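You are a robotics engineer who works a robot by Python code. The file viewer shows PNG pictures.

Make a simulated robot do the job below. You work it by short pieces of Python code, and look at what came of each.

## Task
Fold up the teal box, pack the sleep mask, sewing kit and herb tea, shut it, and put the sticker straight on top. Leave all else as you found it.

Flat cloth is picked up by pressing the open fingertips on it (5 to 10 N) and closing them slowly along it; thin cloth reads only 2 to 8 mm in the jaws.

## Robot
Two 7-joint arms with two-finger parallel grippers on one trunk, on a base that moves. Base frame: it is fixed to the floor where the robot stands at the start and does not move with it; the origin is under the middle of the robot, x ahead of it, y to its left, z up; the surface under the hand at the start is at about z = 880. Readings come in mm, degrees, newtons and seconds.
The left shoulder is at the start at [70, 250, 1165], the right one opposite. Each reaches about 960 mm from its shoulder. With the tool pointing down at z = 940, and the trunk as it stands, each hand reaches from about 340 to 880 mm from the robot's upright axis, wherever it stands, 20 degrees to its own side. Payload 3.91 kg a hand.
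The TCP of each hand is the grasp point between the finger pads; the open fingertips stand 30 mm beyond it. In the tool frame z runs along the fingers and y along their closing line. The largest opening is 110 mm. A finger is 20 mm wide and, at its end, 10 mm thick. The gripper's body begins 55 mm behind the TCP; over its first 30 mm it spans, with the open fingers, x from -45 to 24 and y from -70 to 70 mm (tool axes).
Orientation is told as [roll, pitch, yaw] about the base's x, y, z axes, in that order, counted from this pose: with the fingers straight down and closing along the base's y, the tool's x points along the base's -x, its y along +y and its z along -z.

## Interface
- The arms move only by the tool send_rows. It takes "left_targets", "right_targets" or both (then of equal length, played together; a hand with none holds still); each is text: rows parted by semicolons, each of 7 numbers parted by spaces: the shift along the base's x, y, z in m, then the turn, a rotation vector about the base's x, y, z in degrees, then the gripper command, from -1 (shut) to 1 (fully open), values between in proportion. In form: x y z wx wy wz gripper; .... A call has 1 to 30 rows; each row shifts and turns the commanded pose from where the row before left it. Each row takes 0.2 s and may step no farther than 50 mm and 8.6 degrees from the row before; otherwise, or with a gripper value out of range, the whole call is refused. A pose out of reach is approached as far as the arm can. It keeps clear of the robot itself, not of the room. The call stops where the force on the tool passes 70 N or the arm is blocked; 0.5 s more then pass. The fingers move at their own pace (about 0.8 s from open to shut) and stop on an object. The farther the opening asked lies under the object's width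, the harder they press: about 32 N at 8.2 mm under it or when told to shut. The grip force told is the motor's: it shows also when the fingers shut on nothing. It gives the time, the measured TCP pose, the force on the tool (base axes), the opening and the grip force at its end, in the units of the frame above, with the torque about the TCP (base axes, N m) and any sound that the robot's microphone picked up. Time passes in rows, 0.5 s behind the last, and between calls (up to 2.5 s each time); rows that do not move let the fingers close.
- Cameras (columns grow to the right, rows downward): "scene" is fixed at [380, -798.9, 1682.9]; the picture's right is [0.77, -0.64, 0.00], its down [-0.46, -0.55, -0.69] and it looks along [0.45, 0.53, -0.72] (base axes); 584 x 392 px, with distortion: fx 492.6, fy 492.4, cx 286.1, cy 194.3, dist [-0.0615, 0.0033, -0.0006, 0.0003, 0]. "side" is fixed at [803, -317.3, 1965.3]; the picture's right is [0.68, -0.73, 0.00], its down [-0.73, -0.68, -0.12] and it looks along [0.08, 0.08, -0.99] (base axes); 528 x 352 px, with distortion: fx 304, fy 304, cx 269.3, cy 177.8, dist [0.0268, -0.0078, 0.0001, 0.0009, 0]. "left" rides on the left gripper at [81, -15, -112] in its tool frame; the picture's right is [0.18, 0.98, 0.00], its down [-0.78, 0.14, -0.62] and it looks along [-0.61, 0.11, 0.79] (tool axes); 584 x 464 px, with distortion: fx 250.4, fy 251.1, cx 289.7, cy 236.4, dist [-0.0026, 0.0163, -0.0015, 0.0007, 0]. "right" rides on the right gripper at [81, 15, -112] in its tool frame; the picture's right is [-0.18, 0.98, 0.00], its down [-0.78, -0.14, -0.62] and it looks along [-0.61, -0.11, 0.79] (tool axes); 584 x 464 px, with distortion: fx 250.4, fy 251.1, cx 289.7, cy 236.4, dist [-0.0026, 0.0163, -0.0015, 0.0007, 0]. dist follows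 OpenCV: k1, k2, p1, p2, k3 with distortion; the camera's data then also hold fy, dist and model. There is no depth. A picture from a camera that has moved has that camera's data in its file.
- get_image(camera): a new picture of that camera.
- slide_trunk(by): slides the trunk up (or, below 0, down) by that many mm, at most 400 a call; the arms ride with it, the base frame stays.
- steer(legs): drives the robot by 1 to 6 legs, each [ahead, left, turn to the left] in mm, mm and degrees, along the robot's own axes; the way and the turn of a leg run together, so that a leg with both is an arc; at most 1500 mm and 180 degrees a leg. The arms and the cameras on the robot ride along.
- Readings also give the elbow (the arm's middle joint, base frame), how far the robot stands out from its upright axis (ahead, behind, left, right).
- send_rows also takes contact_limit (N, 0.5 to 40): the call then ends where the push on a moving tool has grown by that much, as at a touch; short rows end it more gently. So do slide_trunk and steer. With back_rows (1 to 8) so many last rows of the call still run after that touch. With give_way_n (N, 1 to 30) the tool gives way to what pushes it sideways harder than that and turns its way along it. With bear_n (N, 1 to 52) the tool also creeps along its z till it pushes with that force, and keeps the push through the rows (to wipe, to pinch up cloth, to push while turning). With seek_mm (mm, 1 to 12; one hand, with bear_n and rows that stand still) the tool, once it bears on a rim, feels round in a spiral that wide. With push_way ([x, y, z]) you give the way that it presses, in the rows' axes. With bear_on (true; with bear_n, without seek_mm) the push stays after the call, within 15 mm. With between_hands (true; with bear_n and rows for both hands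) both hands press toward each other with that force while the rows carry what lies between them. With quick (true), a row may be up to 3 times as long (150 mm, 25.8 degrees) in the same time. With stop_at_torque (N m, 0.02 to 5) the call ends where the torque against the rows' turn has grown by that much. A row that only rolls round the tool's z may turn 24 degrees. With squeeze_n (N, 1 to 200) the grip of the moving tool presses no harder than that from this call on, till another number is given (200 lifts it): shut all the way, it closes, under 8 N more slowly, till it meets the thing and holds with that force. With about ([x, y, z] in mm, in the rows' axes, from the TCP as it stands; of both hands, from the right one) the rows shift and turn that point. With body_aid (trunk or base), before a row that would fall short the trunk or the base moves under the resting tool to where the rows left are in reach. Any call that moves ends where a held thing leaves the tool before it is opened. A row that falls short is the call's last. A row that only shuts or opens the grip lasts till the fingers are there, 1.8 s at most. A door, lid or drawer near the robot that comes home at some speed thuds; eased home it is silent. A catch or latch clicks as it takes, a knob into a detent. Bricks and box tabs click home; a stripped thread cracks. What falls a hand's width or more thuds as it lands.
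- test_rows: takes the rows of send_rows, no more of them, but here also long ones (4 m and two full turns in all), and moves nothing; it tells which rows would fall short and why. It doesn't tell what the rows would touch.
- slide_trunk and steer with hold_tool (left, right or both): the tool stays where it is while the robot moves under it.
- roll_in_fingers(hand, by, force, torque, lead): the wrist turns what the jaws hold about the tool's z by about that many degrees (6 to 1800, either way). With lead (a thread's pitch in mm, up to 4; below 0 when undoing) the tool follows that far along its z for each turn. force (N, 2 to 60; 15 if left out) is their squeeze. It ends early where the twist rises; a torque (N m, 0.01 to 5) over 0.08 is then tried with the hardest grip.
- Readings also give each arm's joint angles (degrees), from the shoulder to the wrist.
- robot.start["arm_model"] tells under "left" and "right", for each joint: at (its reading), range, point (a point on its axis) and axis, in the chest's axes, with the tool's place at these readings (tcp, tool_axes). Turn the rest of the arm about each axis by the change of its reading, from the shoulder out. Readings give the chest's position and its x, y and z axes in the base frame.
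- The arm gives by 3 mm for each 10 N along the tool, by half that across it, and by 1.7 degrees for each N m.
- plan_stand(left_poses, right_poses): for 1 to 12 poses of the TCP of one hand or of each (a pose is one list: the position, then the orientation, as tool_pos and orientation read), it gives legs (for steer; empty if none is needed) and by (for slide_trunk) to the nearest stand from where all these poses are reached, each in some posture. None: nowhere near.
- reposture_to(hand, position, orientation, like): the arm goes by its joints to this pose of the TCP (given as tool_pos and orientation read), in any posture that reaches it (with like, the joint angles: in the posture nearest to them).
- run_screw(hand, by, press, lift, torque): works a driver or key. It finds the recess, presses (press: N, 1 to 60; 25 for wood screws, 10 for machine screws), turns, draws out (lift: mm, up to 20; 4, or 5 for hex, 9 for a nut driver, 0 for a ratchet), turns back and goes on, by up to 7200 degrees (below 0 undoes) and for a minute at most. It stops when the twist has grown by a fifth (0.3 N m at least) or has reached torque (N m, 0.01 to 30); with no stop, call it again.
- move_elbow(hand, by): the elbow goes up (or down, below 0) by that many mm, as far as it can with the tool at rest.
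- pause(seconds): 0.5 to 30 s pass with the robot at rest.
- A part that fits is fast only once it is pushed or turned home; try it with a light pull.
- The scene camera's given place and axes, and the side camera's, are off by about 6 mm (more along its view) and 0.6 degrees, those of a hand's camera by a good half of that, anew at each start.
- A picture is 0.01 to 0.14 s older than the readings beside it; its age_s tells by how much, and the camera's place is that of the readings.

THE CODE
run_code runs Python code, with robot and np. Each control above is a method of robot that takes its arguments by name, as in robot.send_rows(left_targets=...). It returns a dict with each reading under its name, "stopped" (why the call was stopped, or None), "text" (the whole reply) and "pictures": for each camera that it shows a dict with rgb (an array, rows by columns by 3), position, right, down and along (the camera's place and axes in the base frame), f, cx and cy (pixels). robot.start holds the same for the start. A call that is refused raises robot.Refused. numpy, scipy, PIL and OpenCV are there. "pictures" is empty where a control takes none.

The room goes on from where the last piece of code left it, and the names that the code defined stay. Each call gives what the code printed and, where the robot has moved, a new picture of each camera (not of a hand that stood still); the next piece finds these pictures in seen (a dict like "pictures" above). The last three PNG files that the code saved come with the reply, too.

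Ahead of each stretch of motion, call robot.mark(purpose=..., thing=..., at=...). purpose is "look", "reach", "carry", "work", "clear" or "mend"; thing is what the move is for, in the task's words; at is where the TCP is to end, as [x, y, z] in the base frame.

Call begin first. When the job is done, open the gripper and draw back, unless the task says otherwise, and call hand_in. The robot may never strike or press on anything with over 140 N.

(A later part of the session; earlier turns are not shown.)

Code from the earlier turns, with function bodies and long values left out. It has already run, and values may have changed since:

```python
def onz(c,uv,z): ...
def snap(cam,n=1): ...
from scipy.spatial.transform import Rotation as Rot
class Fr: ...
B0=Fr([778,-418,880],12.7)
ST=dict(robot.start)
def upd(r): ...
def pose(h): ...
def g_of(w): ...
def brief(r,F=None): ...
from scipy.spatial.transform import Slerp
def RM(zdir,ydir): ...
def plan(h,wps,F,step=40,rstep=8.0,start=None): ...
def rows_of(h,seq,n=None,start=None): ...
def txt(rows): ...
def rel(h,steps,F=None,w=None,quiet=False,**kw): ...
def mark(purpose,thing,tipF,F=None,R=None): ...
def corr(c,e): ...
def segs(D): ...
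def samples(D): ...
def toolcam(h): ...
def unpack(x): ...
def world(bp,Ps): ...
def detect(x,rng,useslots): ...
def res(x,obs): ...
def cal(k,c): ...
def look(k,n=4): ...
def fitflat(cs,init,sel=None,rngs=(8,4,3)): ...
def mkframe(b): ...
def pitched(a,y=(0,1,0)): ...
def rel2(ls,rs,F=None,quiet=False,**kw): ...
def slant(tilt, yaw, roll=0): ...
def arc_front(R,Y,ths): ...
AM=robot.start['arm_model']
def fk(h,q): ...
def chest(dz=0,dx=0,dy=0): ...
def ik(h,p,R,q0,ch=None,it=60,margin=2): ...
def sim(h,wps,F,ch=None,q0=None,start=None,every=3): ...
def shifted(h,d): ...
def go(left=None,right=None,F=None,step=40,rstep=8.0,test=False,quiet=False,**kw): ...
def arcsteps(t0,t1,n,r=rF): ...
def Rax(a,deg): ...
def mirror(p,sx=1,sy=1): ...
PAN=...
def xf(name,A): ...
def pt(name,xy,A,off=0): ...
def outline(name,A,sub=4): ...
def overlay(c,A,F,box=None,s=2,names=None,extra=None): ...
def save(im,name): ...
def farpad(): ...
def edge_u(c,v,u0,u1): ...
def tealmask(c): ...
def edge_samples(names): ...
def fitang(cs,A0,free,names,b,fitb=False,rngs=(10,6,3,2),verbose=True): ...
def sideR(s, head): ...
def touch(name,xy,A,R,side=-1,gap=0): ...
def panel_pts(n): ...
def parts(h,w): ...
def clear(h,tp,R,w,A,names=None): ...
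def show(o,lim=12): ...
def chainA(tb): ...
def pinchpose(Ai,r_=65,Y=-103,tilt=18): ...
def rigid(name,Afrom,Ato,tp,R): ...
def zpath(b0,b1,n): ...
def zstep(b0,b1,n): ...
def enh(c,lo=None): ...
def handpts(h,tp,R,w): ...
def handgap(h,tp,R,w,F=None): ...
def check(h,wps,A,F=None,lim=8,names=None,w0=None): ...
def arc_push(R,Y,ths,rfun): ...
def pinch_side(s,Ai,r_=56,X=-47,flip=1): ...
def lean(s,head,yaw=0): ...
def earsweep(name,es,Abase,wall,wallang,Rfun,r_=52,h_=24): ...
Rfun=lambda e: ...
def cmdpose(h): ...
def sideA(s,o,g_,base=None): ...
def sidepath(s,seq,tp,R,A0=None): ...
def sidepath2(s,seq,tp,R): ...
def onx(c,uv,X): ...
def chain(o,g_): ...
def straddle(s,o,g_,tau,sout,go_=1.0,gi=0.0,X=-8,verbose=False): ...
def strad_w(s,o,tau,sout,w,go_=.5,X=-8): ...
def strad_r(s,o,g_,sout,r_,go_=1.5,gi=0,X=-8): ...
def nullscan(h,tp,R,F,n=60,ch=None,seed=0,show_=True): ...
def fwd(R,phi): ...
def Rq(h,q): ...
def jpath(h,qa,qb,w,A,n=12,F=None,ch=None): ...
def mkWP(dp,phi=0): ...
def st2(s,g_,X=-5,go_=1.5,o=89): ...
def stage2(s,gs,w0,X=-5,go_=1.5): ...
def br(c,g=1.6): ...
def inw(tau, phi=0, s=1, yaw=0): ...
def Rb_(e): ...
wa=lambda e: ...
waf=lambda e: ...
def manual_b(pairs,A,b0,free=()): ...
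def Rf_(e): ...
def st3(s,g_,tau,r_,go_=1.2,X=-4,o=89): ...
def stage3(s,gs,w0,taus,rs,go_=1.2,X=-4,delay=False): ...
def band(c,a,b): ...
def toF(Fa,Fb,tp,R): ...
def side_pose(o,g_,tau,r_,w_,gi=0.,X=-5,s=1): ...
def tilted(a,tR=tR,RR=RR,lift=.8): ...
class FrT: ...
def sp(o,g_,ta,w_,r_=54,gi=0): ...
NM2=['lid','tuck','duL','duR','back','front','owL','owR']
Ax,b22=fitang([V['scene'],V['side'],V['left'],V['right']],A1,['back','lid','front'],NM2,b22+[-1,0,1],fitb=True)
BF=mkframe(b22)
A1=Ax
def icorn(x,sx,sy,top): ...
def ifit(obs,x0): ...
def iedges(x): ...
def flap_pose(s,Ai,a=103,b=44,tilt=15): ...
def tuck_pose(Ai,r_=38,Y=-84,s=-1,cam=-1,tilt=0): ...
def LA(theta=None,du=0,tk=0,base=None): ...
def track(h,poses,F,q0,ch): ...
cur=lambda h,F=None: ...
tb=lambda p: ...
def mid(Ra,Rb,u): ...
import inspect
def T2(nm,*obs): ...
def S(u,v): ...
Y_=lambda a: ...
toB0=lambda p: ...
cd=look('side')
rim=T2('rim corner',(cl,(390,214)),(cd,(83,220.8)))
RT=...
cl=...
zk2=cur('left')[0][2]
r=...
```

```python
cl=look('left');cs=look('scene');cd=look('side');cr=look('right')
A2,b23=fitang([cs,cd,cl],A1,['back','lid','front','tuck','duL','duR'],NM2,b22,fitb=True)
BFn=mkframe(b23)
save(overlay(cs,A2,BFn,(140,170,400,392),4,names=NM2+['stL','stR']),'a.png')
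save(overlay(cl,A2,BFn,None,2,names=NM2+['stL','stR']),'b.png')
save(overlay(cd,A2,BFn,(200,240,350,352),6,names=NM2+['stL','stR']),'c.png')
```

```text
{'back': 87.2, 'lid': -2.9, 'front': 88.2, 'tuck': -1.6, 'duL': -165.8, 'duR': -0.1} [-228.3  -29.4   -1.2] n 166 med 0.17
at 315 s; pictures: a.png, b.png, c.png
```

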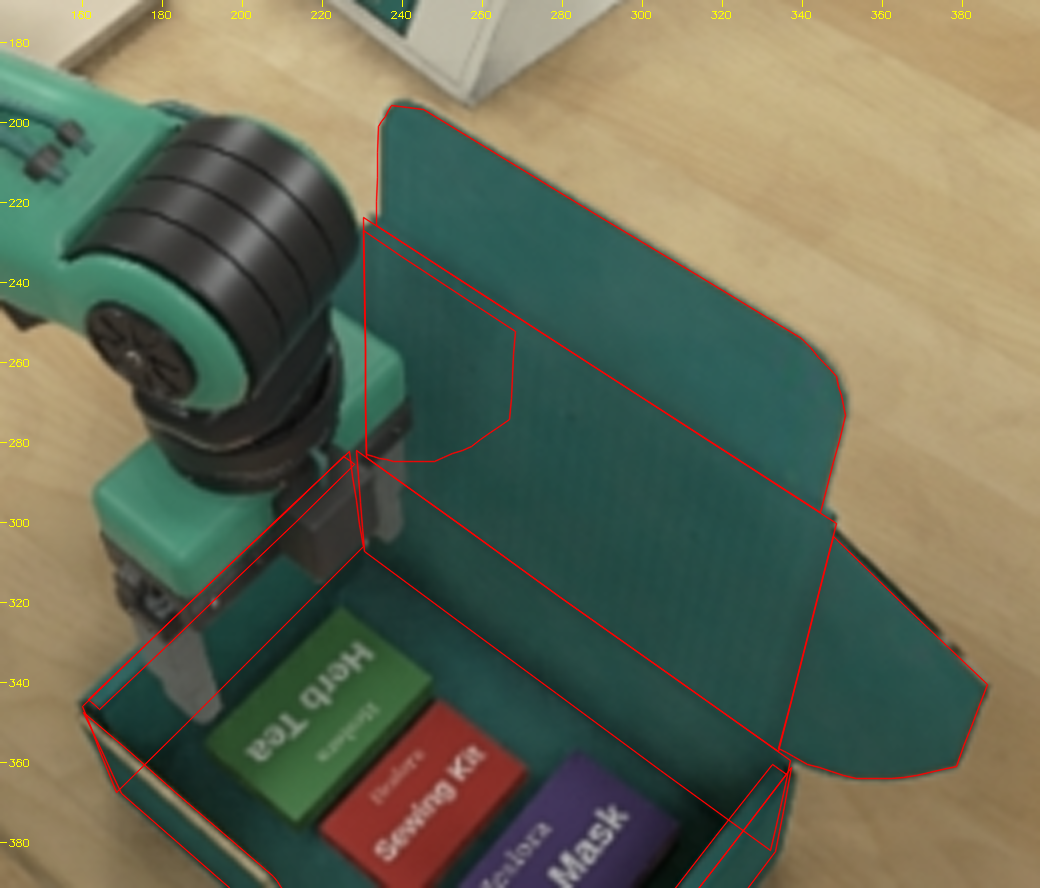

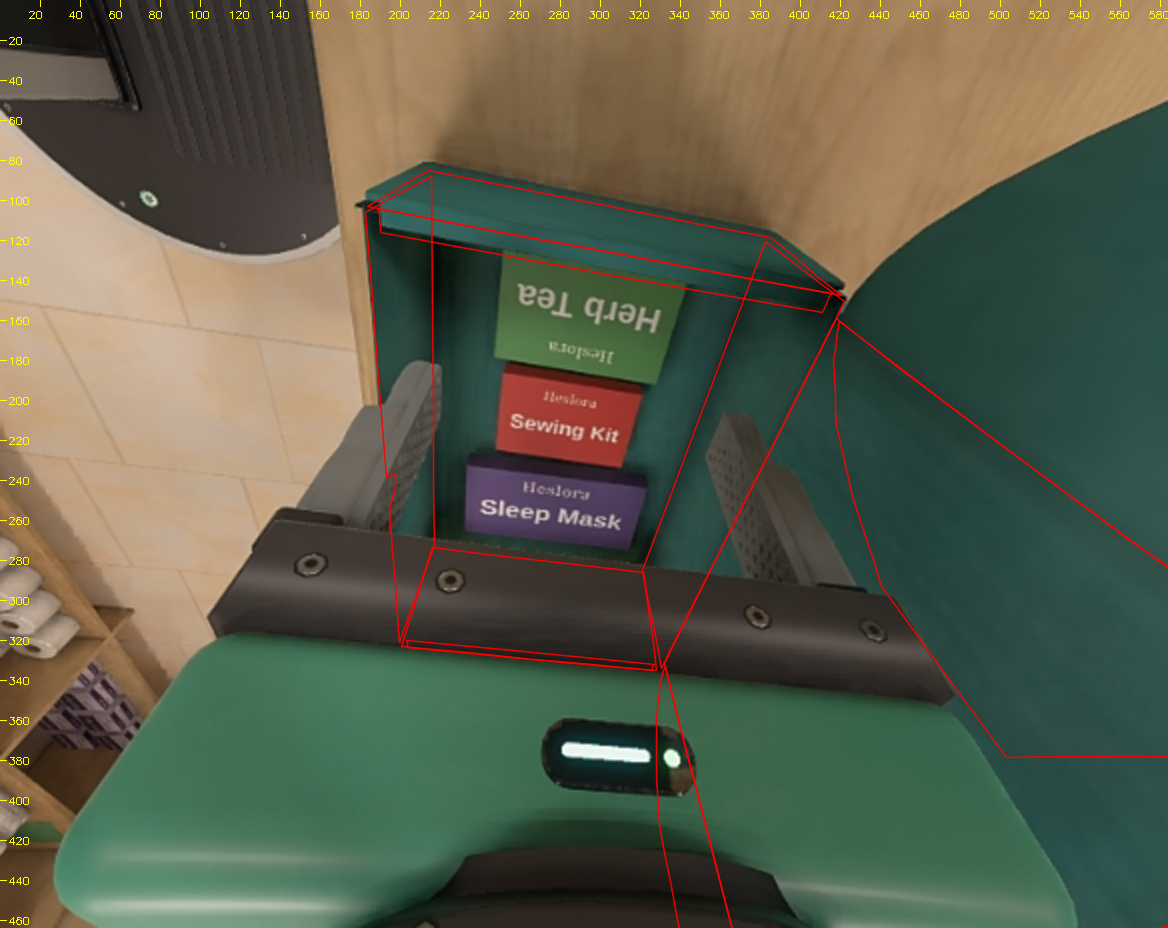

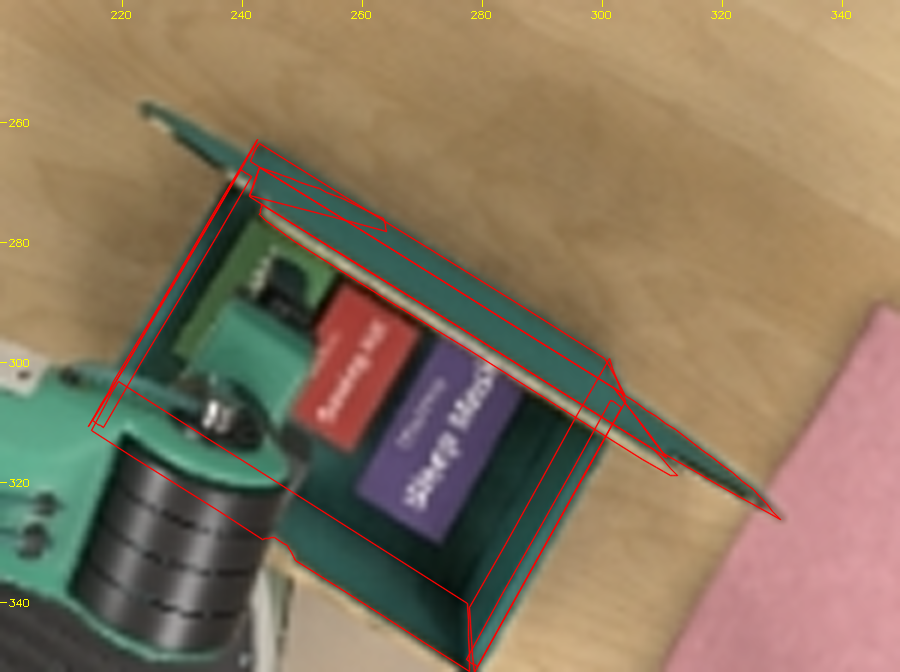

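```python
b22=b23;BF=mkframe(b22);A1=dict(A1);A1.update(back=87.0,lid=-2.7,front=87.5,duL=0,duR=0,tuck=0)
TH0=180-A1['back']-A1['lid'];print(TH0)
def FP(h,Ai,a=None,b=44,back=0):
    if h=='left': p,R=flap_pose(1,Ai,a=a or 103,b=b,tilt=15)
    else:
        p,R=flap_pose(-1,Ai,a=a or 106,b=b,tilt=4);R=R@np.diag([-1,-1,1])
    return p-back*R[:,2],R
seq=[(TH0,0),(TH0,35),(TH0,70),(90,103),(75,103),(60,102),(45,97),(34,92)]
qq={}
for h in('left','right'):
    print(h)
    qq[h]=track(h,[cur(h),FP(h,LA(TH0,0),back=45)]+[FP(h,LA(*s)) for s in seq]+[FP(h,LA(34,92),back=45)],BF,ST[h+'_joint angles'],chest())
    for s in seq:
        A=LA(*s);p,R=FP(h,A);o=clear(h,p,R,2.4,A,[n for n in PAN if n!=('duL' if h=='left' else 'duR')]);print('   ',s,p.round(),show(o,20))
print(AM['left']['range'],AM['right']['range'])
```

```text
95.7
left
  [ -3.  73. 107.] [ 0.  0. -1.] [ 74  11 -86  91  74 -91 -12] err 0 elb [-99. 430. 324.]
  [ 95. 165. 226.] [-0.1  -0.26 -0.96] [ 79  22 -72  81  91 -93 -33] err 0 elb [-110.  506.  365.]
  [ 91. 153. 182.] [-0.1  -0.26 -0.96] [ 76  22 -74  81  88 -89 -33] err 0 elb [-112.  501.  344.]
  [ 65. 145. 185.] [ 0.05 -0.21 -0.98] [ 76  24 -75  92  80 -87  11] err 0 elb [-118.  515.  343.]
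  [ 49. 124. 186.] [ 0.15 -0.09 -0.99] [ 76  20 -77  96  71 -92  53] err 0 elb [-108.  488.  345.]
  [ 37.  99. 183.] [ 0.25  0.06 -0.97] [  76   13  -78   97   62 -100   91] err 0 elb [-98. 444. 338.]
  [ 12.  99. 168.] [ 0.49  0.06 -0.87] [ 75  15 -85 109  46 -99 101] err 0 elb [-103.  456.  327.]
  [ -8. 100. 148.] [ 0.7   0.05 -0.71] [  73   15  -95  116   28 -101  110] err 0 elb [-107.  454.  313.]
  [-23. 104. 122.] [ 0.86  0.03 -0.5 ] [  72   13 -107  119    8 -103  115] err 0 elb [-109.  445.  301.]
  [-30. 107. 101.] [ 0.95  0.01 -0.33] [  71   11 -117  117   -5 -106  117] err 0 elb [-109.  432.  293.]
  [-72. 107. 116.] [ 0.95  0.01 -0.33] [  69   10 -117  122   -7 -113  115] err 3 elb [-114.  424.  276.]
    (95.7, 0) [ 91. 153. 182.]  zmin body 252
    (95.7, 35) [ 65. 145. 185.]  zmin body 258
    (95.7, 70) [ 49. 124. 186.]  zmin body 264
    (90, 103) [ 37.  99. 183.] body:9(tuck) body2:10(tuck) zmin body 259
    (75, 103) [ 12.  99. 168.] body:9(tuck) body2:10(tuck) zmin body 220
    (60, 102) [ -8. 100. 148.] body:10(tuck) body2:11(tuck) zmin body 159
    (45, 97) [-23. 104. 122.] body:15(tuck) body2:13(tuck) zmin body 91
    (34, 92) [-30. 107. 101.] body2:17(tuck) f+:11(stL) f+up:19(stL) f-:12(iwL) zmin body 41
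right
  [  57. -290.  214.] [-0.01  0.   -1.  ] [  65   57  -54   94 -102  105  -58] err 0 elb [-257. -459.  343.]
  [  95. -156.  230.] [-0.1   0.07 -0.99] [  70   40  -56   86 -100  111  -49] err 0 elb [-170. -376.  334.]
  [  91. -153.  185.] [-0.1   0.07 -0.99] [  66   41  -57   87 -102  107  -49] err 0 elb [-179. -379.  314.]
  [  66. -145.  188.] [-0.06  0.06 -1.  ] [  63   42  -54   94 -104  108  -10] err 0 elb [-192. -388.  303.]
  [  50. -124.  189.] [-0.03  0.02 -1.  ] [  61   41  -52   99 -107  110   29] err 0 elb [-189. -379.  290.]
  [ 37. -99. 186.] [ 0.07 -0.02 -1.  ] [  58   39  -51  106 -114  111   67] err 0 elb [-190. -368.  271.]
  [ 11. -99. 171.] [ 0.32 -0.02 -0.95] [  52   45  -52  120 -127  102   72] err 0 elb [-230. -401.  257.]
  [ -10. -100.  150.] [ 0.56 -0.01 -0.83] [  44   50  -55  131 -145   92   77] err 0 elb [-274. -427.  245.]
  [ -26. -104.  124.] [ 0.75 -0.01 -0.66] [  62   58  -92  136 -162   79   96] err 31 elb [-269. -460.  321.]
  [ -32. -107.  103.] [ 0.87 -0.   -0.5 ] [ 100   37 -145  137 -162   84  137] err 75 elb [-147. -362.  471.]
  [ -71. -107.  125.] [ 0.87 -0.   -0.5 ] [ 101   38 -145  142 -162   90  137] err 74 elb [-149. -364.  476.]
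    (95.7, 0) [  91. -153.  185.] cam:11(tuck) zmin body 261
    (95.7, 35) [  66. -145.  188.] cam:14(tuck) zmin body 267
    (95.7, 70) [  50. -124.  189.] cam:18(tuck) zmin body 272
    (90, 103) [ 37. -99. 186.] body:12(tuck) body2:8(tuck) zmin body 268
    (75, 103) [ 11. -99. 171.] body:12(tuck) body2:8(tuck) zmin body 234
    (60, 102) [ -10. -100.  150.] body:13(tuck) body2:9(tuck) zmin body 190
    (45, 97) [ -26. -104.  124.] body:19(tuck) body2:14(tuck) zmin body 141
    (34, 92) [ -32. -107.  103.] body2:18(tuck) f+:13(owR) f-:14(stR) zmin body 105
[[-66.0, 170.0], [-23.0, 147.0], [-147.0, 147.0], [2.0, 144.0], [-164.0, 164.0], [-115.0, 115.0], [-172.0, 172.0]] [[-66.0, 170.0], [-23.0, 147.0], [-147.0, 147.0], [2.0, 144.0], [-164.0, 164.0], [-115.0, 115.0], [-172.0, 172.0]]
at 315 s; pictures: none, as the robot has not moved
```

```python
def TP(Ai,r_=40,Y=84,back=0):
    p,R=tuck_pose(Ai,r_=r_,Y=Y,s=1,cam=-1);return p-back*R[:,2],R
def LP(th,a=85,Y=-25,off=0,yaw=-180,pit=0):
    A=LA(th,90,0);return pt('lid',[155+a,Y],A,off=-1.2)[0]+[0,0,off],Rax([0,1,0],-pit)@Y_(yaw)
def fullseq(h):
    S=[FP(h,LA(TH0,0),back=45)]+[FP(h,LA(*s)) for s in seq]+[FP(h,LA(34,92),back=45)]
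    if h=='left': S+=[TP(LA(34,90,0),back=50),TP(LA(34,90,0)),TP(LA(34,90,50)),TP(LA(34,90,102)),TP(LA(20,90,95)),TP(LA(20,90,95),back=50)]
    else: S+=[LP(34,off=60),LP(34),LP(20),LP(0)]
    return S
def trk(h,poses,F,q0,ch,n=5):
    q=np.array(q0,float);prev=None;em=0;mg=1e9;rg=np.array(AM[h]['range']);Q=[]
    for tp,R in poses:
        if prev is None: sq=[(tp,R)]
        else:
            sl=Slerp([0,1],Rot.from_matrix([prev[1],R]));sq=[(prev[0]+(tp-prev[0])*u,sl(u).as_matrix()) for u in np.linspace(0,1,n+1)[1:]]
        for t_,R_ in sq:
            Rb=F.R@R_;q,e=ik(h,F.w(t_)-30*Rb[:,2],Rb,q,ch,it=25);em=max(em,e);mg=min(mg,(q-rg[:,0]).min(),(rg[:,1]-q).min())
        prev=(tp,R);Q.append(q)
    return em,mg,Q
import time;t0=time.time()
for dz in(0,-70):
  for dx in(-100,-170,-240):
    for dy in(0,-80,-160):
        o=[trk(h,fullseq(h),BF,ST[h+'_joint angles'],chest(dz,dx,dy))[:2] for h in('left','right')]
        print(dz,dx,dy,np.round(o).astype(int).tolist())
print(time.time()-t0)
```

```text
0 -100 0 [[0, 2], [89, 2]]
0 -100 -80 [[0, 4], [28, 2]]
0 -100 -160 [[0, 2], [6, 2]]
0 -170 0 [[28, 2], [66, 2]]
0 -170 -80 [[0, 5], [30, 2]]
0 -170 -160 [[1, 2], [7, 2]]
0 -240 0 [[1560, 2], [1241, 2]]
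0 -240 -80 [[53, 2], [1180, 2]]
0 -240 -160 [[1563, 2], [1211, 2]]
-70 -100 0 [[0, 2], [50, 2]]
-70 -100 -80 [[0, 4], [26, 2]]
-70 -100 -160 [[1, 2], [6, 2]]
-70 -170 0 [[30, 2], [33, 2]]
-70 -170 -80 [[1, 2], [21, 2]]
-70 -170 -160 [[3, 2], [1582, 2]]
-70 -240 0 [[1559, 2], [1157, 2]]
-70 -240 -80 [[1560, 2], [49, 2]]
-70 -240 -160 [[1568, 2], [1106, 2]]
11.656425714492798
at 315 s; pictures: none, as the robot has not moved
```

```python
for cfg in[(0,-150,-80),(0,-130,-150)]:
    for h in('left','right'):
        print(cfg,h);track(h,fullseq(h),BF,ST[h+'_joint angles'],chest(*cfg))
print(BF.l(np.r_[ST['robot x, y, heading'][:2],880]), ST['chest position'])
```

```text
(0, -150, -80) left
  [ 95. 165. 226.] [-0.1  -0.26 -0.96] [ 86  10 -73  34  90 -95 -66] err 0 elb [-233.  342.  407.]
  [ 91. 153. 182.] [-0.1  -0.26 -0.96] [ 82  10 -74  36  90 -91 -65] err 0 elb [-235.  341.  384.]
  [ 65. 145. 185.] [ 0.05 -0.21 -0.98] [ 80  19 -75  59  84 -85 -17] err 0 elb [-250.  402.  371.]
  [ 49. 124. 186.] [ 0.15 -0.09 -0.99] [ 81  19 -78  68  76 -86  27] err 0 elb [-249.  400.  374.]
  [ 37.  99. 183.] [ 0.25  0.06 -0.97] [ 81  16 -80  73  66 -89  68] err 0 elb [-244.  379.  372.]
  [ 12.  99. 168.] [ 0.49  0.06 -0.87] [ 78  22 -84  90  50 -83  82] err 0 elb [-259.  419.  355.]
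  [ -8. 100. 148.] [ 0.7   0.05 -0.71] [ 75  25 -90 101  30 -80  94] err 0 elb [-273.  441.  332.]
  [-23. 104. 122.] [ 0.86  0.03 -0.5 ] [ 70  27 -97 106   7 -79 101] err 0 elb [-287.  452.  305.]
  [-30. 107. 101.] [ 0.95  0.01 -0.33] [  67   27 -103  105  -10  -79  105] err 0 elb [-296.  454.  286.]
  [-72. 107. 116.] [ 0.95  0.01 -0.33] [  67   28 -104  113  -11  -86  105] err 0 elb [-301.  462.  285.]
  [-76. 134. 185.] [ 0. -1.  0.] [  94   35 -138   82 -138  -63  163] err 0 elb [-297.  509.  439.]
  [-76.  84. 185.] [ 0. -1.  0.] [  93   32 -135   83 -135  -58  161] err 0 elb [-282.  486.  433.]
  [-81.  84. 152.] [ 0. -1.  0.] [  84   34 -125   80 -145  -56  115] err 0 elb [-294.  500.  383.]
  [-58.  84. 126.] [ 0. -1.  0.] [  75   33 -114   72 -156  -57   70] err 0 elb [-300.  492.  335.]
  [-70.  84.  92.] [ 0. -1.  0.] [  71   33 -113   70 -158  -57   61] err 0 elb [-305.  488.  311.]
  [-70. 134.  92.] [ 0. -1.  0.] [  72   36 -114   69 -159  -62   62] err 0 elb [-318.  511.  318.]
(0, -150, -80) right
  [  95. -156.  230.] [-0.1   0.07 -0.99] [  83   13  -61   38 -110  104  -67] err 0 elb [-230. -287.  390.]
  [  91. -153.  185.] [-0.1   0.07 -0.99] [  79   14  -62   40 -111  101  -67] err 0 elb [-235. -291.  365.]
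  [  66. -145.  188.] [-0.06  0.06 -1.  ] [  75   18  -59   54 -113  103  -24] err 0 elb [-247. -321.  341.]
  [  50. -124.  189.] [-0.03  0.02 -1.  ] [  73   18  -56   61 -117  105   15] err 0 elb [-250. -319.  325.]
  [ 37. -99. 186.] [ 0.07 -0.02 -1.  ] [  69   17  -54   69 -124  106   53] err 0 elb [-257. -316.  301.]
  [ 11. -99. 171.] [ 0.32 -0.02 -0.95] [  62   25  -55   89 -133   98   62] err 0 elb [-289. -363.  265.]
  [ -10. -100.  150.] [ 0.56 -0.01 -0.83] [  55   30  -58  103 -147   89   69] err 0 elb [-324. -399.  236.]
  [ -26. -104.  124.] [ 0.75 -0.01 -0.66] [  58   38  -76  110 -162   77   81] err 1 elb [-339. -442.  261.]
  [ -32. -107.  103.] [ 0.87 -0.   -0.5 ] [ 104   19 -145  111 -162   66  140] err 18 elb [-246. -330.  508.]
  [ -71. -107.  125.] [ 0.87 -0.   -0.5 ] [ 107   20 -145  119 -162   71  141] err 18 elb [-253. -337.  525.]
  [ 11. -25. 188.] [ 0.  0. -1.] [ 109    9 -129   68  -56   66   46] err 0 elb [-241. -259.  547.]
  [ 11. -25. 128.] [ 0.  0. -1.] [ 104    8 -131   66  -58   62   46] err 0 elb [-232. -252.  513.]
  [  1. -25. 110.] [ 0.  0. -1.] [ 103    8 -132   68  -59   60   48] err 0 elb [-231. -253.  508.]
  [ -5. -25.  81.] [ 0.  0. -1.] [ 101    8 -133   68  -61   57   48] err 0 elb [-228. -250.  492.]
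(0, -130, -150) left
  [ 95. 165. 226.] [-0.1  -0.26 -0.96] [ 84  21 -73  46  92 -96 -65] err 0 elb [-231.  346.  398.]
  [ 91. 153. 182.] [-0.1  -0.26 -0.96] [ 81  21 -74  48  91 -92 -64] err 0 elb [-233.  345.  375.]
  [ 65. 145. 185.] [ 0.05 -0.21 -0.98] [ 79  29 -75  67  85 -86 -18] err 0 elb [-255.  394.  368.]
  [ 49. 124. 186.] [ 0.15 -0.09 -0.99] [ 80  29 -77  77  77 -86  26] err 0 elb [-254.  393.  370.]
  [ 37.  99. 183.] [ 0.25  0.06 -0.97] [ 79  26 -79  83  66 -89  67] err 0 elb [-247.  376.  366.]
  [ 12.  99. 168.] [ 0.49  0.06 -0.87] [ 76  32 -82  99  50 -83  80] err 0 elb [-270.  413.  349.]
  [ -8. 100. 148.] [ 0.7   0.05 -0.71] [ 71  36 -87 109  29 -79  91] err 0 elb [-291.  435.  323.]
  [-23. 104. 122.] [ 0.86  0.03 -0.5 ] [ 66  38 -93 113   4 -77  98] err 0 elb [-312.  448.  294.]
  [-30. 107. 101.] [ 0.95  0.01 -0.33] [ 62  38 -98 112 -15 -75 102] err 0 elb [-326.  451.  273.]
  [-72. 107. 116.] [ 0.95  0.01 -0.33] [ 61  40 -99 120 -16 -81 101] err 0 elb [-335.  462.  272.]
  [-76. 134. 185.] [ 0. -1.  0.] [  89   47 -128   83 -152  -64  170] err 0 elb [-328.  500.  415.]
  [-76.  84. 185.] [ 0. -1.  0.] [  88   44 -126   86 -150  -59  168] err 0 elb [-310.  482.  410.]
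  [-81.  84. 152.] [ 0. -1.  0.] [  78   45 -115   83 -160  -57  122] err 0 elb [-325.  489.  361.]
  [-58.  84. 126.] [ 0. -1.  0.] [  74   42 -112   75 -162  -60   72] err 0 elb [-314.  470.  335.]
  [-70.  84.  92.] [ 0. -1.  0.] [  70   41 -111   73 -162  -61   62] err 0 elb [-317.  465.  316.]
  [-70. 134.  92.] [ 0. -1.  0.] [  71   44 -114   71 -162  -67   62] err 0 elb [-328.  481.  325.]
(0, -130, -150) right
  [  95. -156.  230.] [-0.1   0.07 -0.99] [  81   11  -61   45 -109  105  -58] err 0 elb [-207. -336.  380.]
  [  91. -153.  185.] [-0.1   0.07 -0.99] [  78   11  -62   46 -110  102  -58] err 0 elb [-212. -340.  355.]
  [  66. -145.  188.] [-0.06  0.06 -1.  ] [  74   14  -59   58 -113  104  -17] err 0 elb [-221. -362.  333.]
  [  50. -124.  189.] [-0.03  0.02 -1.  ] [  72   13  -57   63 -117  106   22] err 0 elb [-223. -354.  318.]
  [ 37. -99. 186.] [ 0.07 -0.02 -1.  ] [  68   12  -55   70 -125  107   59] err 0 elb [-229. -345.  296.]
  [ 11. -99. 171.] [ 0.32 -0.02 -0.95] [  62   18  -58   89 -135  101   68] err 0 elb [-254. -388.  261.]
  [ -10. -100.  150.] [ 0.56 -0.01 -0.83] [  57   23  -63  102 -150   93   75] err 0 elb [-281. -421.  233.]
  [ -26. -104.  124.] [ 0.75 -0.01 -0.66] [  65   30  -85  110 -162   82   90] err 0 elb [-276. -462.  279.]
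  [ -32. -107.  103.] [ 0.87 -0.   -0.5 ] [  99   14 -137  111 -162   74  135] err 1 elb [-212. -366.  477.]
  [ -71. -107.  125.] [ 0.87 -0.   -0.5 ] [ 101   15 -136  118 -161   79  136] err 0 elb [-215. -370.  492.]
  [ 11. -25. 188.] [ 0.  0. -1.] [ 103    6 -117   67  -67   72   55] err 0 elb [-210. -304.  512.]
  [ 11. -25. 128.] [ 0.  0. -1.] [  98    5 -119   65  -69   68   55] err 0 elb [-204. -297.  479.]
  [  1. -25. 110.] [ 0.  0. -1.] [  97    5 -120   67  -70   66   56] err 0 elb [-203. -299.  472.]
  [ -5. -25.  81.] [ 0.  0. -1.] [  95    5 -121   67  -72   64   57] err 0 elb [-202. -297.  457.]
[-547.79507536  113.41238289    0.        ] [7.6, -494.2, 1309.9]
at 315 s; pictures: none, as the robot has not moved
```

```python
def TP(h,Ai,r_=40,Y=84,back=0,tilt=0):
    s=1 if h=='left' else -1
    p,R=tuck_pose(Ai,r_=r_,Y=s*Y,s=s,cam=-1,tilt=tilt);return p-back*R[:,2],R
def fullseq(h,role,thf,tht):
    sq=[s for s in seq if s[0]>thf+3]+[(thf,95)]
    S=[FP(h,LA(TH0,0),back=45)]+[FP(h,LA(*s)) for s in sq]+[FP(h,LA(thf,95),back=45)]
    if role=='tuck': S+=[TP(h,LA(tht,90,0),back=50),TP(h,LA(tht,90,0)),TP(h,LA(tht,90,50)),TP(h,LA(34,90,102)),TP(h,LA(20,90,95)),TP(h,LA(20,90,95),back=50)]
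    else:
        yw=-180 if h=='right' else 0
        S+=[LP(tht,off=70,yaw=yw),LP(tht,yaw=yw),LP(20,yaw=yw),LP(0,yaw=yw)]
    return S
t0=time.time()
for dz in(0,-100):
  for dx in(0,-80,-150):
    for dy in(0,-80,-150):
        ch=chest(dz,dx,dy);J=lambda h:ST[h+'_joint angles']
        o=[trk('left',fullseq('left','tuck',42,42),BF,J('left'),ch,4)[:2],trk('right',fullseq('right','press',42,42),BF,J('right'),ch,4)[:2],
           trk('left',fullseq('left','press',34,34),BF,J('left'),ch,4)[:2],trk('right',fullseq('right','tuck',48,34),BF,J('right'),ch,4)[:2]]
        print(dz,dx,dy,np.round(o).astype(int).tolist())
print(time.time()-t0)
```

```text
0 0 0 [[0, 2], [63, 2], [8, 2], [12, 2]]
0 0 -80 [[0, 2], [34, 2], [0, 5], [12, 2]]
0 0 -150 [[0, 2], [8, 2], [0, 9], [4, 2]]
0 -80 0 [[0, 3], [35, 2], [0, 13], [0, 3]]
0 -80 -80 [[0, 2], [26, 2], [0, 16], [4, 2]]
0 -80 -150 [[2, 2], [10, 2], [0, 16], [3, 2]]
0 -150 0 [[0, 2], [17, 2], [0, 6], [0, 7]]
0 -150 -80 [[3, 2], [17, 2], [0, 20], [0, 3]]
0 -150 -150 [[18, 2], [8, 2], [0, 19], [0, 2]]
-100 0 0 [[2, 2], [62, 2], [9, 2], [36, 2]]
-100 0 -80 [[30, 2], [30, 2], [17, 2], [10, 2]]
-100 0 -150 [[61, 2], [0, 2], [23, 2], [0, 2]]
-100 -80 0 [[0, 2], [2, 2], [0, 9], [2, 2]]
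-100 -80 -80 [[10, 2], [1, 2], [0, 11], [1, 2]]
-100 -80 -150 [[46, 2], [1, 2], [0, 9], [1, 2]]
-100 -150 0 [[8, 2], [1, 2], [0, 5], [0, 2]]
-100 -150 -80 [[0, 13], [0, 2], [0, 13], [0, 3]]
-100 -150 -150 [[0, 12], [0, 3], [0, 12], [0, 4]]
6.225581407546997
at 315 s; pictures: none, as the robot has not moved
```

```python
cfg=(0,-125,0)
track('left',fullseq('left','press',34,34),BF,ST['left_joint angles'],chest(*cfg))
print()
track('right',fullseq('right','tuck',48,34),BF,ST['right_joint angles'],chest(*cfg))
for r_ in(36,42,46):
  for Y in(84,88):
    for (th,tk) in[(34,0),(34,102),(27,102),(22,97),(19,92)]:
        A=LA(th,90,tk);p,R=TP('right',A,r_=r_,Y=Y);o=clear('right',p,R,2.4,A,[n for n in PAN if n!='tuck'])
        e=pt('tuck',[375,0],A)[0]
        print(r_,Y,th,tk,p.round(),show(o,10),'tucktip',e.round(),'fronttop',pt('front',[-154.2,50],A)[0].round())
```

```text
[ 95. 165. 226.] [-0.1  -0.26 -0.96] [ 85   7 -73  41  90 -93 -56] err 0 elb [-207.  399.  400.]
  [ 91. 153. 182.] [-0.1  -0.26 -0.96] [ 82   6 -74  42  89 -90 -56] err 0 elb [-209.  395.  377.]
  [ 65. 145. 185.] [ 0.05 -0.21 -0.98] [ 80  13 -76  62  82 -85  -9] err 0 elb [-217.  443.  368.]
  [ 49. 124. 186.] [ 0.15 -0.09 -0.99] [ 81  12 -78  68  74 -86  34] err 0 elb [-214.  431.  372.]
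  [ 37.  99. 183.] [ 0.25  0.06 -0.97] [ 81   7 -81  71  64 -90  74] err 0 elb [-210.  402.  370.]
  [ 12.  99. 168.] [ 0.49  0.06 -0.87] [ 79  12 -86  88  50 -86  88] err 0 elb [-218.  436.  356.]
  [ -8. 100. 148.] [ 0.7   0.05 -0.71] [ 76  15 -93  98  31 -85 100] err 0 elb [-225.  452.  337.]
  [-23. 104. 122.] [ 0.86  0.03 -0.5 ] [  74   15 -102  102   10  -86  107] err 0 elb [-232.  457.  316.]
  [-30. 105. 101.] [ 0.94  0.02 -0.33] [  71   14 -109  101   -4  -88  113] err 0 elb [-237.  450.  296.]
  [-72. 104. 116.] [ 0.94  0.02 -0.33] [  71   15 -109  108   -5  -95  113] err 0 elb [-238.  452.  294.]
  [ 11. -25. 198.] [ 0.  0. -1.] [ 84 -12 -78  44  76 -95  55] err 0 elb [-219.  265.  391.]
  [ 11. -25. 128.] [ 0.  0. -1.] [ 78 -13 -80  42  73 -90  53] err 0 elb [-225.  261.  356.]
  [  1. -25. 110.] [ 0.  0. -1.] [ 77 -12 -81  45  73 -89  55] err 0 elb [-226.  268.  344.]
  [ -5. -25.  81.] [ 0.  0. -1.] [ 74 -12 -82  45  71 -87  55] err 0 elb [-230.  268.  329.]

  [  95. -156.  230.] [-0.1   0.07 -0.99] [  80   24  -60   49 -109  107  -68] err 0 elb [-229. -280.  374.]
  [  91. -153.  185.] [-0.1   0.07 -0.99] [  76   25  -60   51 -109  103  -67] err 0 elb [-235. -284.  350.]
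  [  66. -145.  188.] [-0.06  0.06 -1.  ] [  72   29  -57   63 -111  105  -26] err 0 elb [-251. -308.  330.]
  [  50. -124.  189.] [-0.03  0.02 -1.  ] [  69   28  -54   69 -115  107   13] err 0 elb [-255. -305.  314.]
  [ 37. -99. 186.] [ 0.07 -0.02 -1.  ] [  65   28  -51   78 -122  107   51] err 0 elb [-263. -302.  290.]
  [ 11. -99. 171.] [ 0.32 -0.02 -0.95] [  58   35  -51   97 -130   98   58] err 0 elb [-304. -347.  260.]
  [ -10. -100.  150.] [ 0.56 -0.01 -0.83] [  49   41  -52  110 -144   87   64] err 0 elb [-349. -381.  236.]
  [ -23. -105.  129.] [ 0.72 -0.01 -0.69] [  43   46  -56  116 -159   76   65] err 0 elb [-387. -407.  226.]
  [ -56. -105.  161.] [ 0.72 -0.01 -0.69] [  44   48  -55  123 -157   81   67] err 0 elb [-393. -419.  236.]
  [ -76. -134.  185.] [0. 1. 0.] [ 28  45 -26  80 -40  79  36] err 0 elb [-442. -410.  185.]
  [-76. -84. 185.] [0. 1. 0.] [ 29  42 -28  84 -43  74  38] err 0 elb [-435. -395.  173.]
  [-81. -84. 152.] [0. 1. 0.] [ 24  36 -19  81 -51  79 -11] err 0 elb [-447. -362.  137.]
  [-58. -84. 126.] [0. 1. 0.] [ 25  28 -13  73 -59  86 -64] err 0 elb [-428. -318.  118.]
  [-70. -84.  92.] [0. 1. 0.] [ 23  27 -12  71 -60  87 -75] err 0 elb [-440. -311.  108.]
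  [ -70. -134.   92.] [0. 1. 0.] [ 24  30 -11  67 -58  92 -77] err 0 elb [-438. -330.  120.]
36 84 34 0 [-73. -84. 183.]  zmin body 94 tucktip [-102.    0.  203.] fronttop [-80.  50.  79.]
36 84 34 102 [-56. -84. 130.] f+:0(duR) f+up:3(duR) zmin body 53 tucktip [-70.   0.  97.] fronttop [-80.  50.  79.]
36 84 27 102 [-61. -84. 113.] f+:0(duR) f+up:3(duR) zmin body 40 tucktip [-70.   0.  78.] fronttop [-80.  50.  79.]
36 84 22 97 [-67. -84. 101.] f+:2(duR) f+up:3(duR) zmin body 29 tucktip [-76.   0.  66.] fronttop [-80.  50.  79.]
36 84 19 92 [-71. -84.  94.] f+:1(stR) f+up:-2(stR) f-:4(stR) f-up:3(owR) zmin body 20 tucktip [-81.   0.  60.] fronttop [-80.  50.  79.]
36 88 34 0 [-73. -88. 183.]  zmin body 94 tucktip [-102.    0.  203.] fronttop [-80.  50.  79.]
36 88 34 102 [-56. -88. 130.] f+:0(duR) f+up:7(duR) zmin body 53 tucktip [-70.   0.  97.] fronttop [-80.  50.  79.]
36 88 27 102 [-61. -88. 113.] f+:0(duR) f+up:7(duR) zmin body 40 tucktip [-70.   0.  78.] fronttop [-80.  50.  79.]
36 88 22 97 [-67. -88. 101.] f+:2(duR) f+up:5(owR) zmin body 29 tucktip [-76.   0.  66.] fronttop [-80.  50.  79.]
36 88 19 92 [-71. -88.  94.] f+:1(stR) f+up:-1(stR) f-:4(stR) f-up:3(owR) zmin body 20 tucktip [-81.   0.  60.] fronttop [-80.  50.  79.]
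42 84 34 0 [-78. -84. 186.]  zmin body 97 tucktip [-102.    0.  203.] fronttop [-80.  50.  79.]
42 84 34 102 [-59. -84. 124.] f+:1(duR) f+up:3(duR) zmin body 48 tucktip [-70.   0.  97.] fronttop [-80.  50.  79.]
42 84 27 102 [-63. -84. 107.] f+:1(duR) f+up:3(duR) zmin body 35 tucktip [-70.   0.  78.] fronttop [-80.  50.  79.]
42 84 22 97 [-68. -84.  95.] f+:2(stR) f+up:0(stR) f-:5(stR) f-up:4(owR) zmin body 23 tucktip [-76.   0.  66.] fronttop [-80.  50.  79.]
42 84 19 92 [-72. -84.  88.] f+:-2(stR) f+up:-5(stR) f-:1(front) f-up:-1(owR) zmin body 15 tucktip [-81.   0.  60.] fronttop [-80.  50.  79.]
42 88 34 0 [-78. -88. 186.]  zmin body 97 tucktip [-102.    0.  203.] fronttop [-80.  50.  79.]
42 88 34 102 [-59. -88. 124.] f+:1(duR) f+up:7(duR) zmin body 48 tucktip [-70.   0.  97.] fronttop [-80.  50.  79.]
42 88 27 102 [-63. -88. 107.] f+:1(duR) f+up:7(duR) zmin body 35 tucktip [-70.   0.  78.] fronttop [-80.  50.  79.]
42 88 22 97 [-68. -88.  95.] f+:2(stR) f+up:0(stR) f-:5(stR) f-up:4(owR) zmin body 23 tucktip [-76.   0.  66.] fronttop [-80.  50.  79.]
42 88 19 92 [-72. -88.  88.] f+:-4(iwR) f+up:-1(stR) f-:1(front) f-up:-1(owR) zmin body 15 tucktip [-81.   0.  60.] fronttop [-80.  50.  79.]
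46 84 34 0 [-81. -84. 189.]  zmin body 99 tucktip [-102.    0.  203.] fronttop [-80.  50.  79.]
46 84 34 102 [-60. -84. 120.] f+:1(duR) f+up:3(duR) zmin body 44 tucktip [-70.   0.  97.] fronttop [-80.  50.  79.]
46 84 27 102 [-64. -84. 103.] f+:1(duR) f+up:3(duR) zmin body 31 tucktip [-70.   0.  78.] fronttop [-80.  50.  79.]
46 84 22 97 [-69. -84.  91.] f+:-1(stR) f+up:-3(stR) f-:1(iwR) f-up:1(stR) zmin body 19 tucktip [-76.   0.  66.] fronttop [-80.  50.  79.]
46 84 19 92 [-74. -84.  84.] f+:-2(stR) f+up:-5(stR) f-:-3(front) f-up:-3(front) zmin body 11 tucktip [-81.   0.  60.] fronttop [-80.  50.  79.]
46 88 34 0 [-81. -88. 189.]  zmin body 99 tucktip [-102.    0.  203.] fronttop [-80.  50.  79.]
46 88 34 102 [-60. -88. 120.] f+:1(duR) f+up:7(duR) zmin body 44 tucktip [-70.   0.  97.] fronttop [-80.  50.  79.]
46 88 27 102 [-64. -88. 103.] f+:1(duR) f+up:7(duR) zmin body 31 tucktip [-70.   0.  78.] fronttop [-80.  50.  79.]
46 88 22 97 [-69. -88.  91.] f+:-1(stR) f+up:-1(stR) f-:1(iwR) f-up:1(stR) zmin body 19 tucktip [-76.   0.  66.] fronttop [-80.  50.  79.]
46 88 19 92 [-74. -88.  84.] f+:-5(iwR) f+up:-1(stR) f-:-3(front) f-up:-1(owR) zmin body 11 tucktip [-81.   0.  60.] fronttop [-80.  50.  79.]
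at 315 s; pictures: none, as the robot has not moved
```

```python
A0=LA(TH0,0)
pL,RL=FP('left',A0,back=48);pR,RR=FP('right',A0,back=46)
mark('reach','teal box (dust flaps)',FP('left',A0)[0],BF,RL)
r=upd(robot.steer(legs=[[-122,0,0]]));brief(r,BF)
print(r['robot x, y, heading'])
wl=[([-40,150,200],mid(cur('left')[1],RL,.6),24),([40,175,238],RL,24),(pL,RL,24,30)]
wr=[([0,-225,236],mid(cur('right')[1],RR,.5),24,30),([60,-172,240],RR,24,30),(pR,RR,24,20)]
check('left',wl,A0,lim=10);print('--');check('right',wr,A0,lim=10)
print(go(left=wl,right=wr,F=BF,test=True))
```

```text
t 316.5 stopped: None
  left tip [-124.    68.5  103.7] z-axis [ 0. -0. -1.] y-axis [ 1.   -0.01  0.  ] F [0.7 0.4 0.3] w 92.0 gf 0.1 q [74, 12, -86, 91, 74, -91, -12] elb [-225.  429.  324.]
  right tip [ -62.9 -290.6  211.3] z-axis [-0.01  0.   -1.  ] y-axis [ 1.   -0.01 -0.01] F [-0.4 -0.1  0.3] w 34.6 gf 0.0 q [65, 57, -54, 94, -102, 106, -58] elb [-385. -460.  341.]
  | robot x, y, heading: [-120.9, -519.9, 12.5]
  | stops so far: 3, the hardest at 73 N
[-120.9, -519.9, 12.5]
--
9 rows: every row is in reach
True
at 316 s; pictures: scene, right, left, side
```

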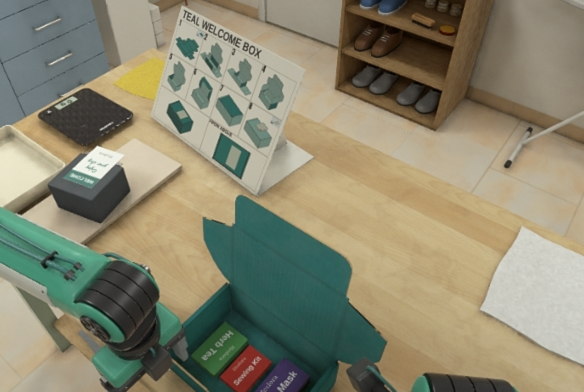

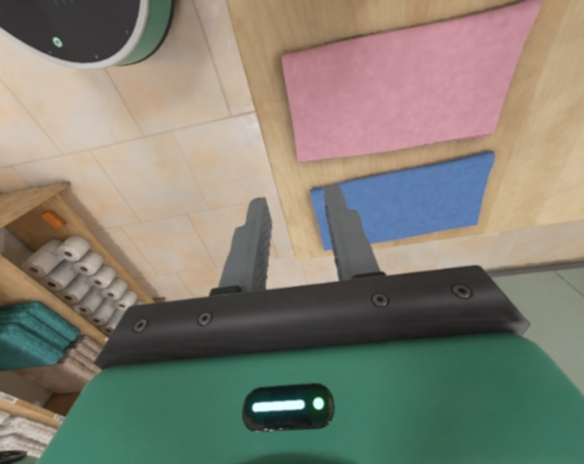

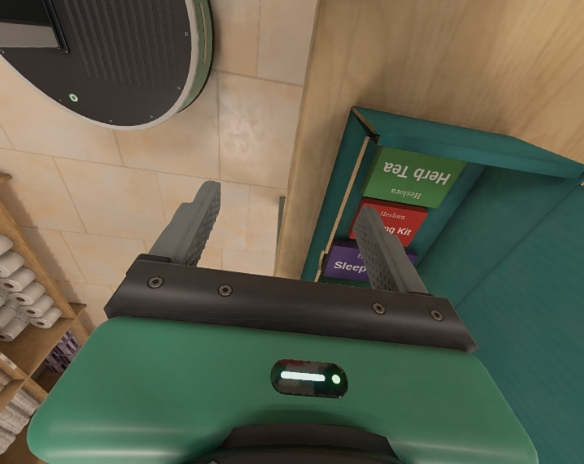

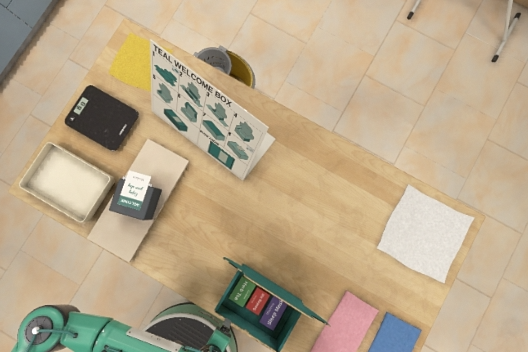

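```python
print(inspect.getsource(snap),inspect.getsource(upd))
g=robot.get_image(camera='side');print([k for k in g.keys()])
def fresh():
    g=robot.get_image(camera='side')
    if 'left_tool_pos' in g: upd(g)
fresh();print(cur('left')[0],cur('right')[0])
r=go(left=wl,right=wr,F=BF)
print(pL,pR)
cl=look('left');cr=look('right');cs=look('scene');cd=look('side')
save(overlay(cl,A0,BF,(100,0,584,330),2,names=NM2),'a.png');save(overlay(cr,A0,BF,(100,0,584,330),2,names=NM2),'b.png')
```

```text
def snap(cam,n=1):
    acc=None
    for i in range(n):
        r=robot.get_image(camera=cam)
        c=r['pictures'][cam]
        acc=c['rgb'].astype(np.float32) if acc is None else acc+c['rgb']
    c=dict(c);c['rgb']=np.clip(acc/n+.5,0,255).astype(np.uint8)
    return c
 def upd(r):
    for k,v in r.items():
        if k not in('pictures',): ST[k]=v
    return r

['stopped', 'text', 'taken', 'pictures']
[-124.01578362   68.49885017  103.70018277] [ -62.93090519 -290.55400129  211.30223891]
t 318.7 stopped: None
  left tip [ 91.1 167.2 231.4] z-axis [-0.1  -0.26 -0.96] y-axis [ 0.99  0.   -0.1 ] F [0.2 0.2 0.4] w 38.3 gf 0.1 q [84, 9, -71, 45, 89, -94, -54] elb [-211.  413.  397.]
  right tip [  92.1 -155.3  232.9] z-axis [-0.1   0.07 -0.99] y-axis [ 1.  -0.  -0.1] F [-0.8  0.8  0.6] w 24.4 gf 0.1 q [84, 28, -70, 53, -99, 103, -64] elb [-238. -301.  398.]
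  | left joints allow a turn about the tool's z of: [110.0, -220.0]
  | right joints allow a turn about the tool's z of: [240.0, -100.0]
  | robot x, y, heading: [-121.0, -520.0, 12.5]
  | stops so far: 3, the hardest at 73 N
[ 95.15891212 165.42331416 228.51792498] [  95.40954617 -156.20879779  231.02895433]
at 319 s; pictures: scene, right, left, side, a.png, b.png
```

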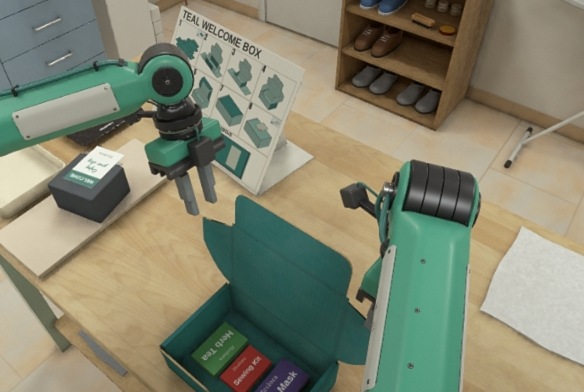

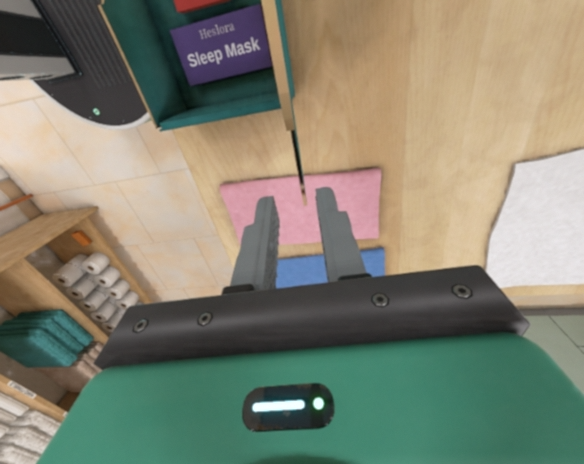

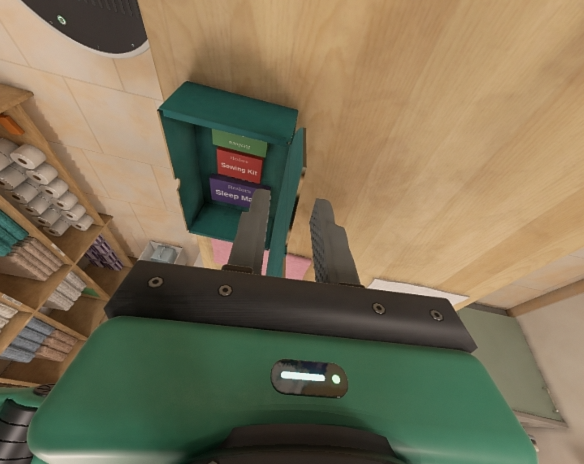

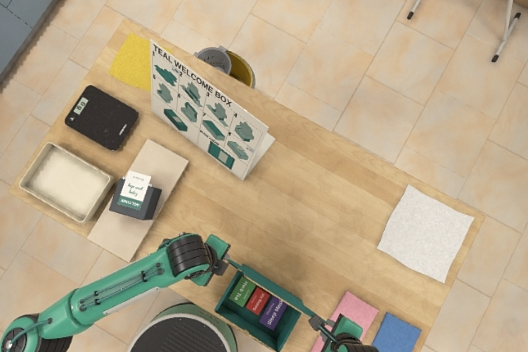

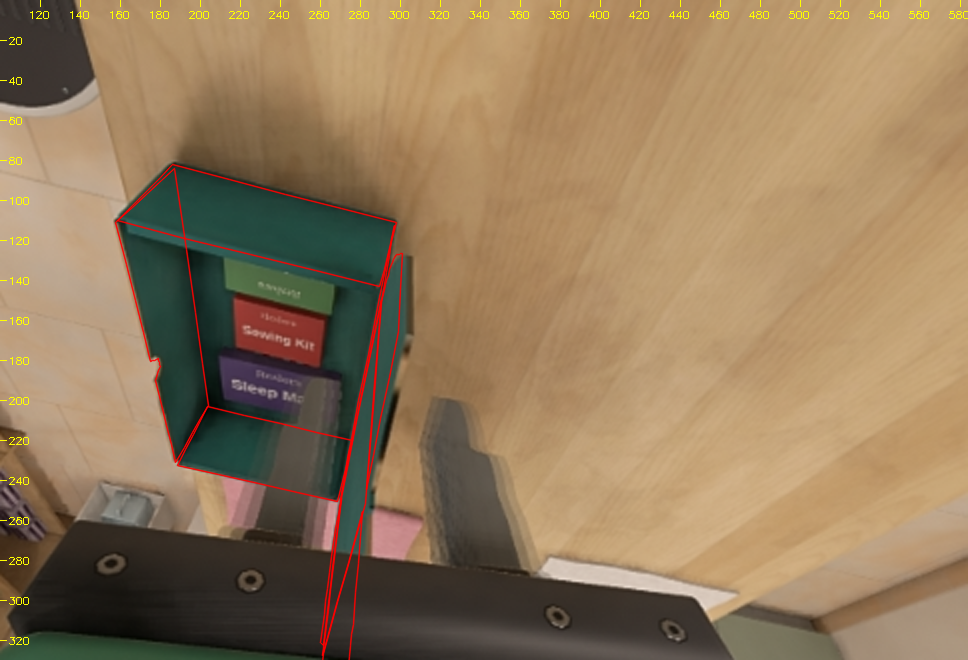

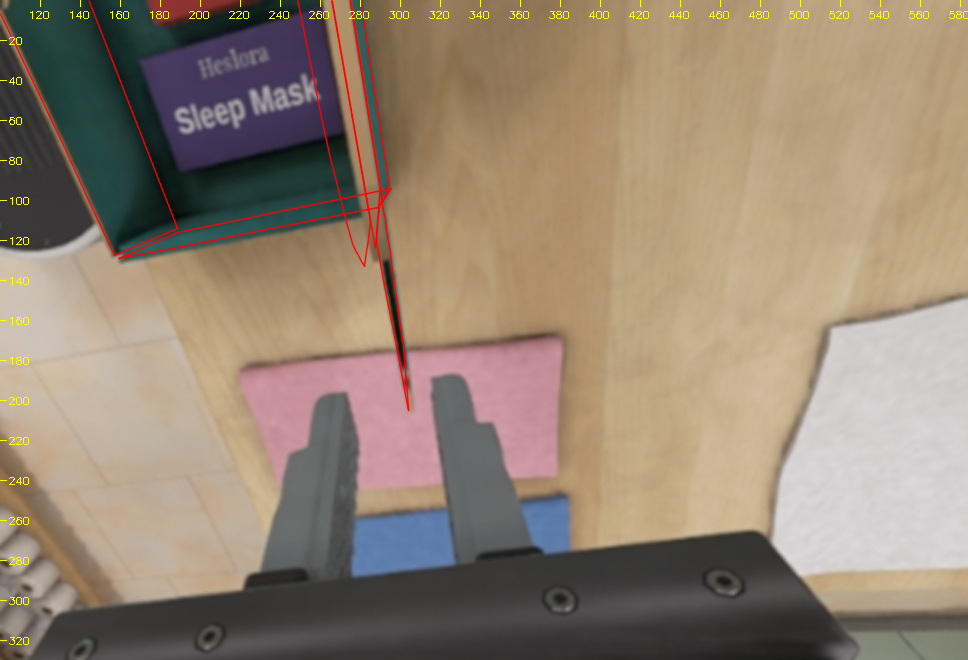

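```python
cl=look('left');cr=look('right')
A2,b24=fitang([cs,cd,cl,cr],A0,['back','lid','front','tuck'],NM2,b22,fitb=True,rngs=(6,3,2))
F2=mkframe(b24)
save(np.hstack([overlay(cl,A2,F2,(240,100,360,290),5,names=NM2),overlay(cr,A2,F2,(240,80,360,270),5,names=NM2)]),'a.png')
for h in('left','right'):
    p,R=FP(h,A2);print(h,BF.l(F2.w(p)).round(1),FP(h,A0)[0].round(1))
p,R=pose('left');print(cl['position'],p+R@[81,-15,-112])
```

```text
{'back': 86.6, 'lid': -2.6, 'front': 89.3, 'tuck': -0.2} [-228.1  -30.6   -1.5] n 257 med 0.2
left [ 92.7 151.3 182.3] [ 90.6 153.  182.4]
right [  91.3 -154.7  185.3] [  90.9 -153.   185.4]
[ 590.37075835 -197.48727334 1227.73224575] [ 590.95093757 -202.74646409 1228.34120944]
at 319 s; pictures: a.png
```

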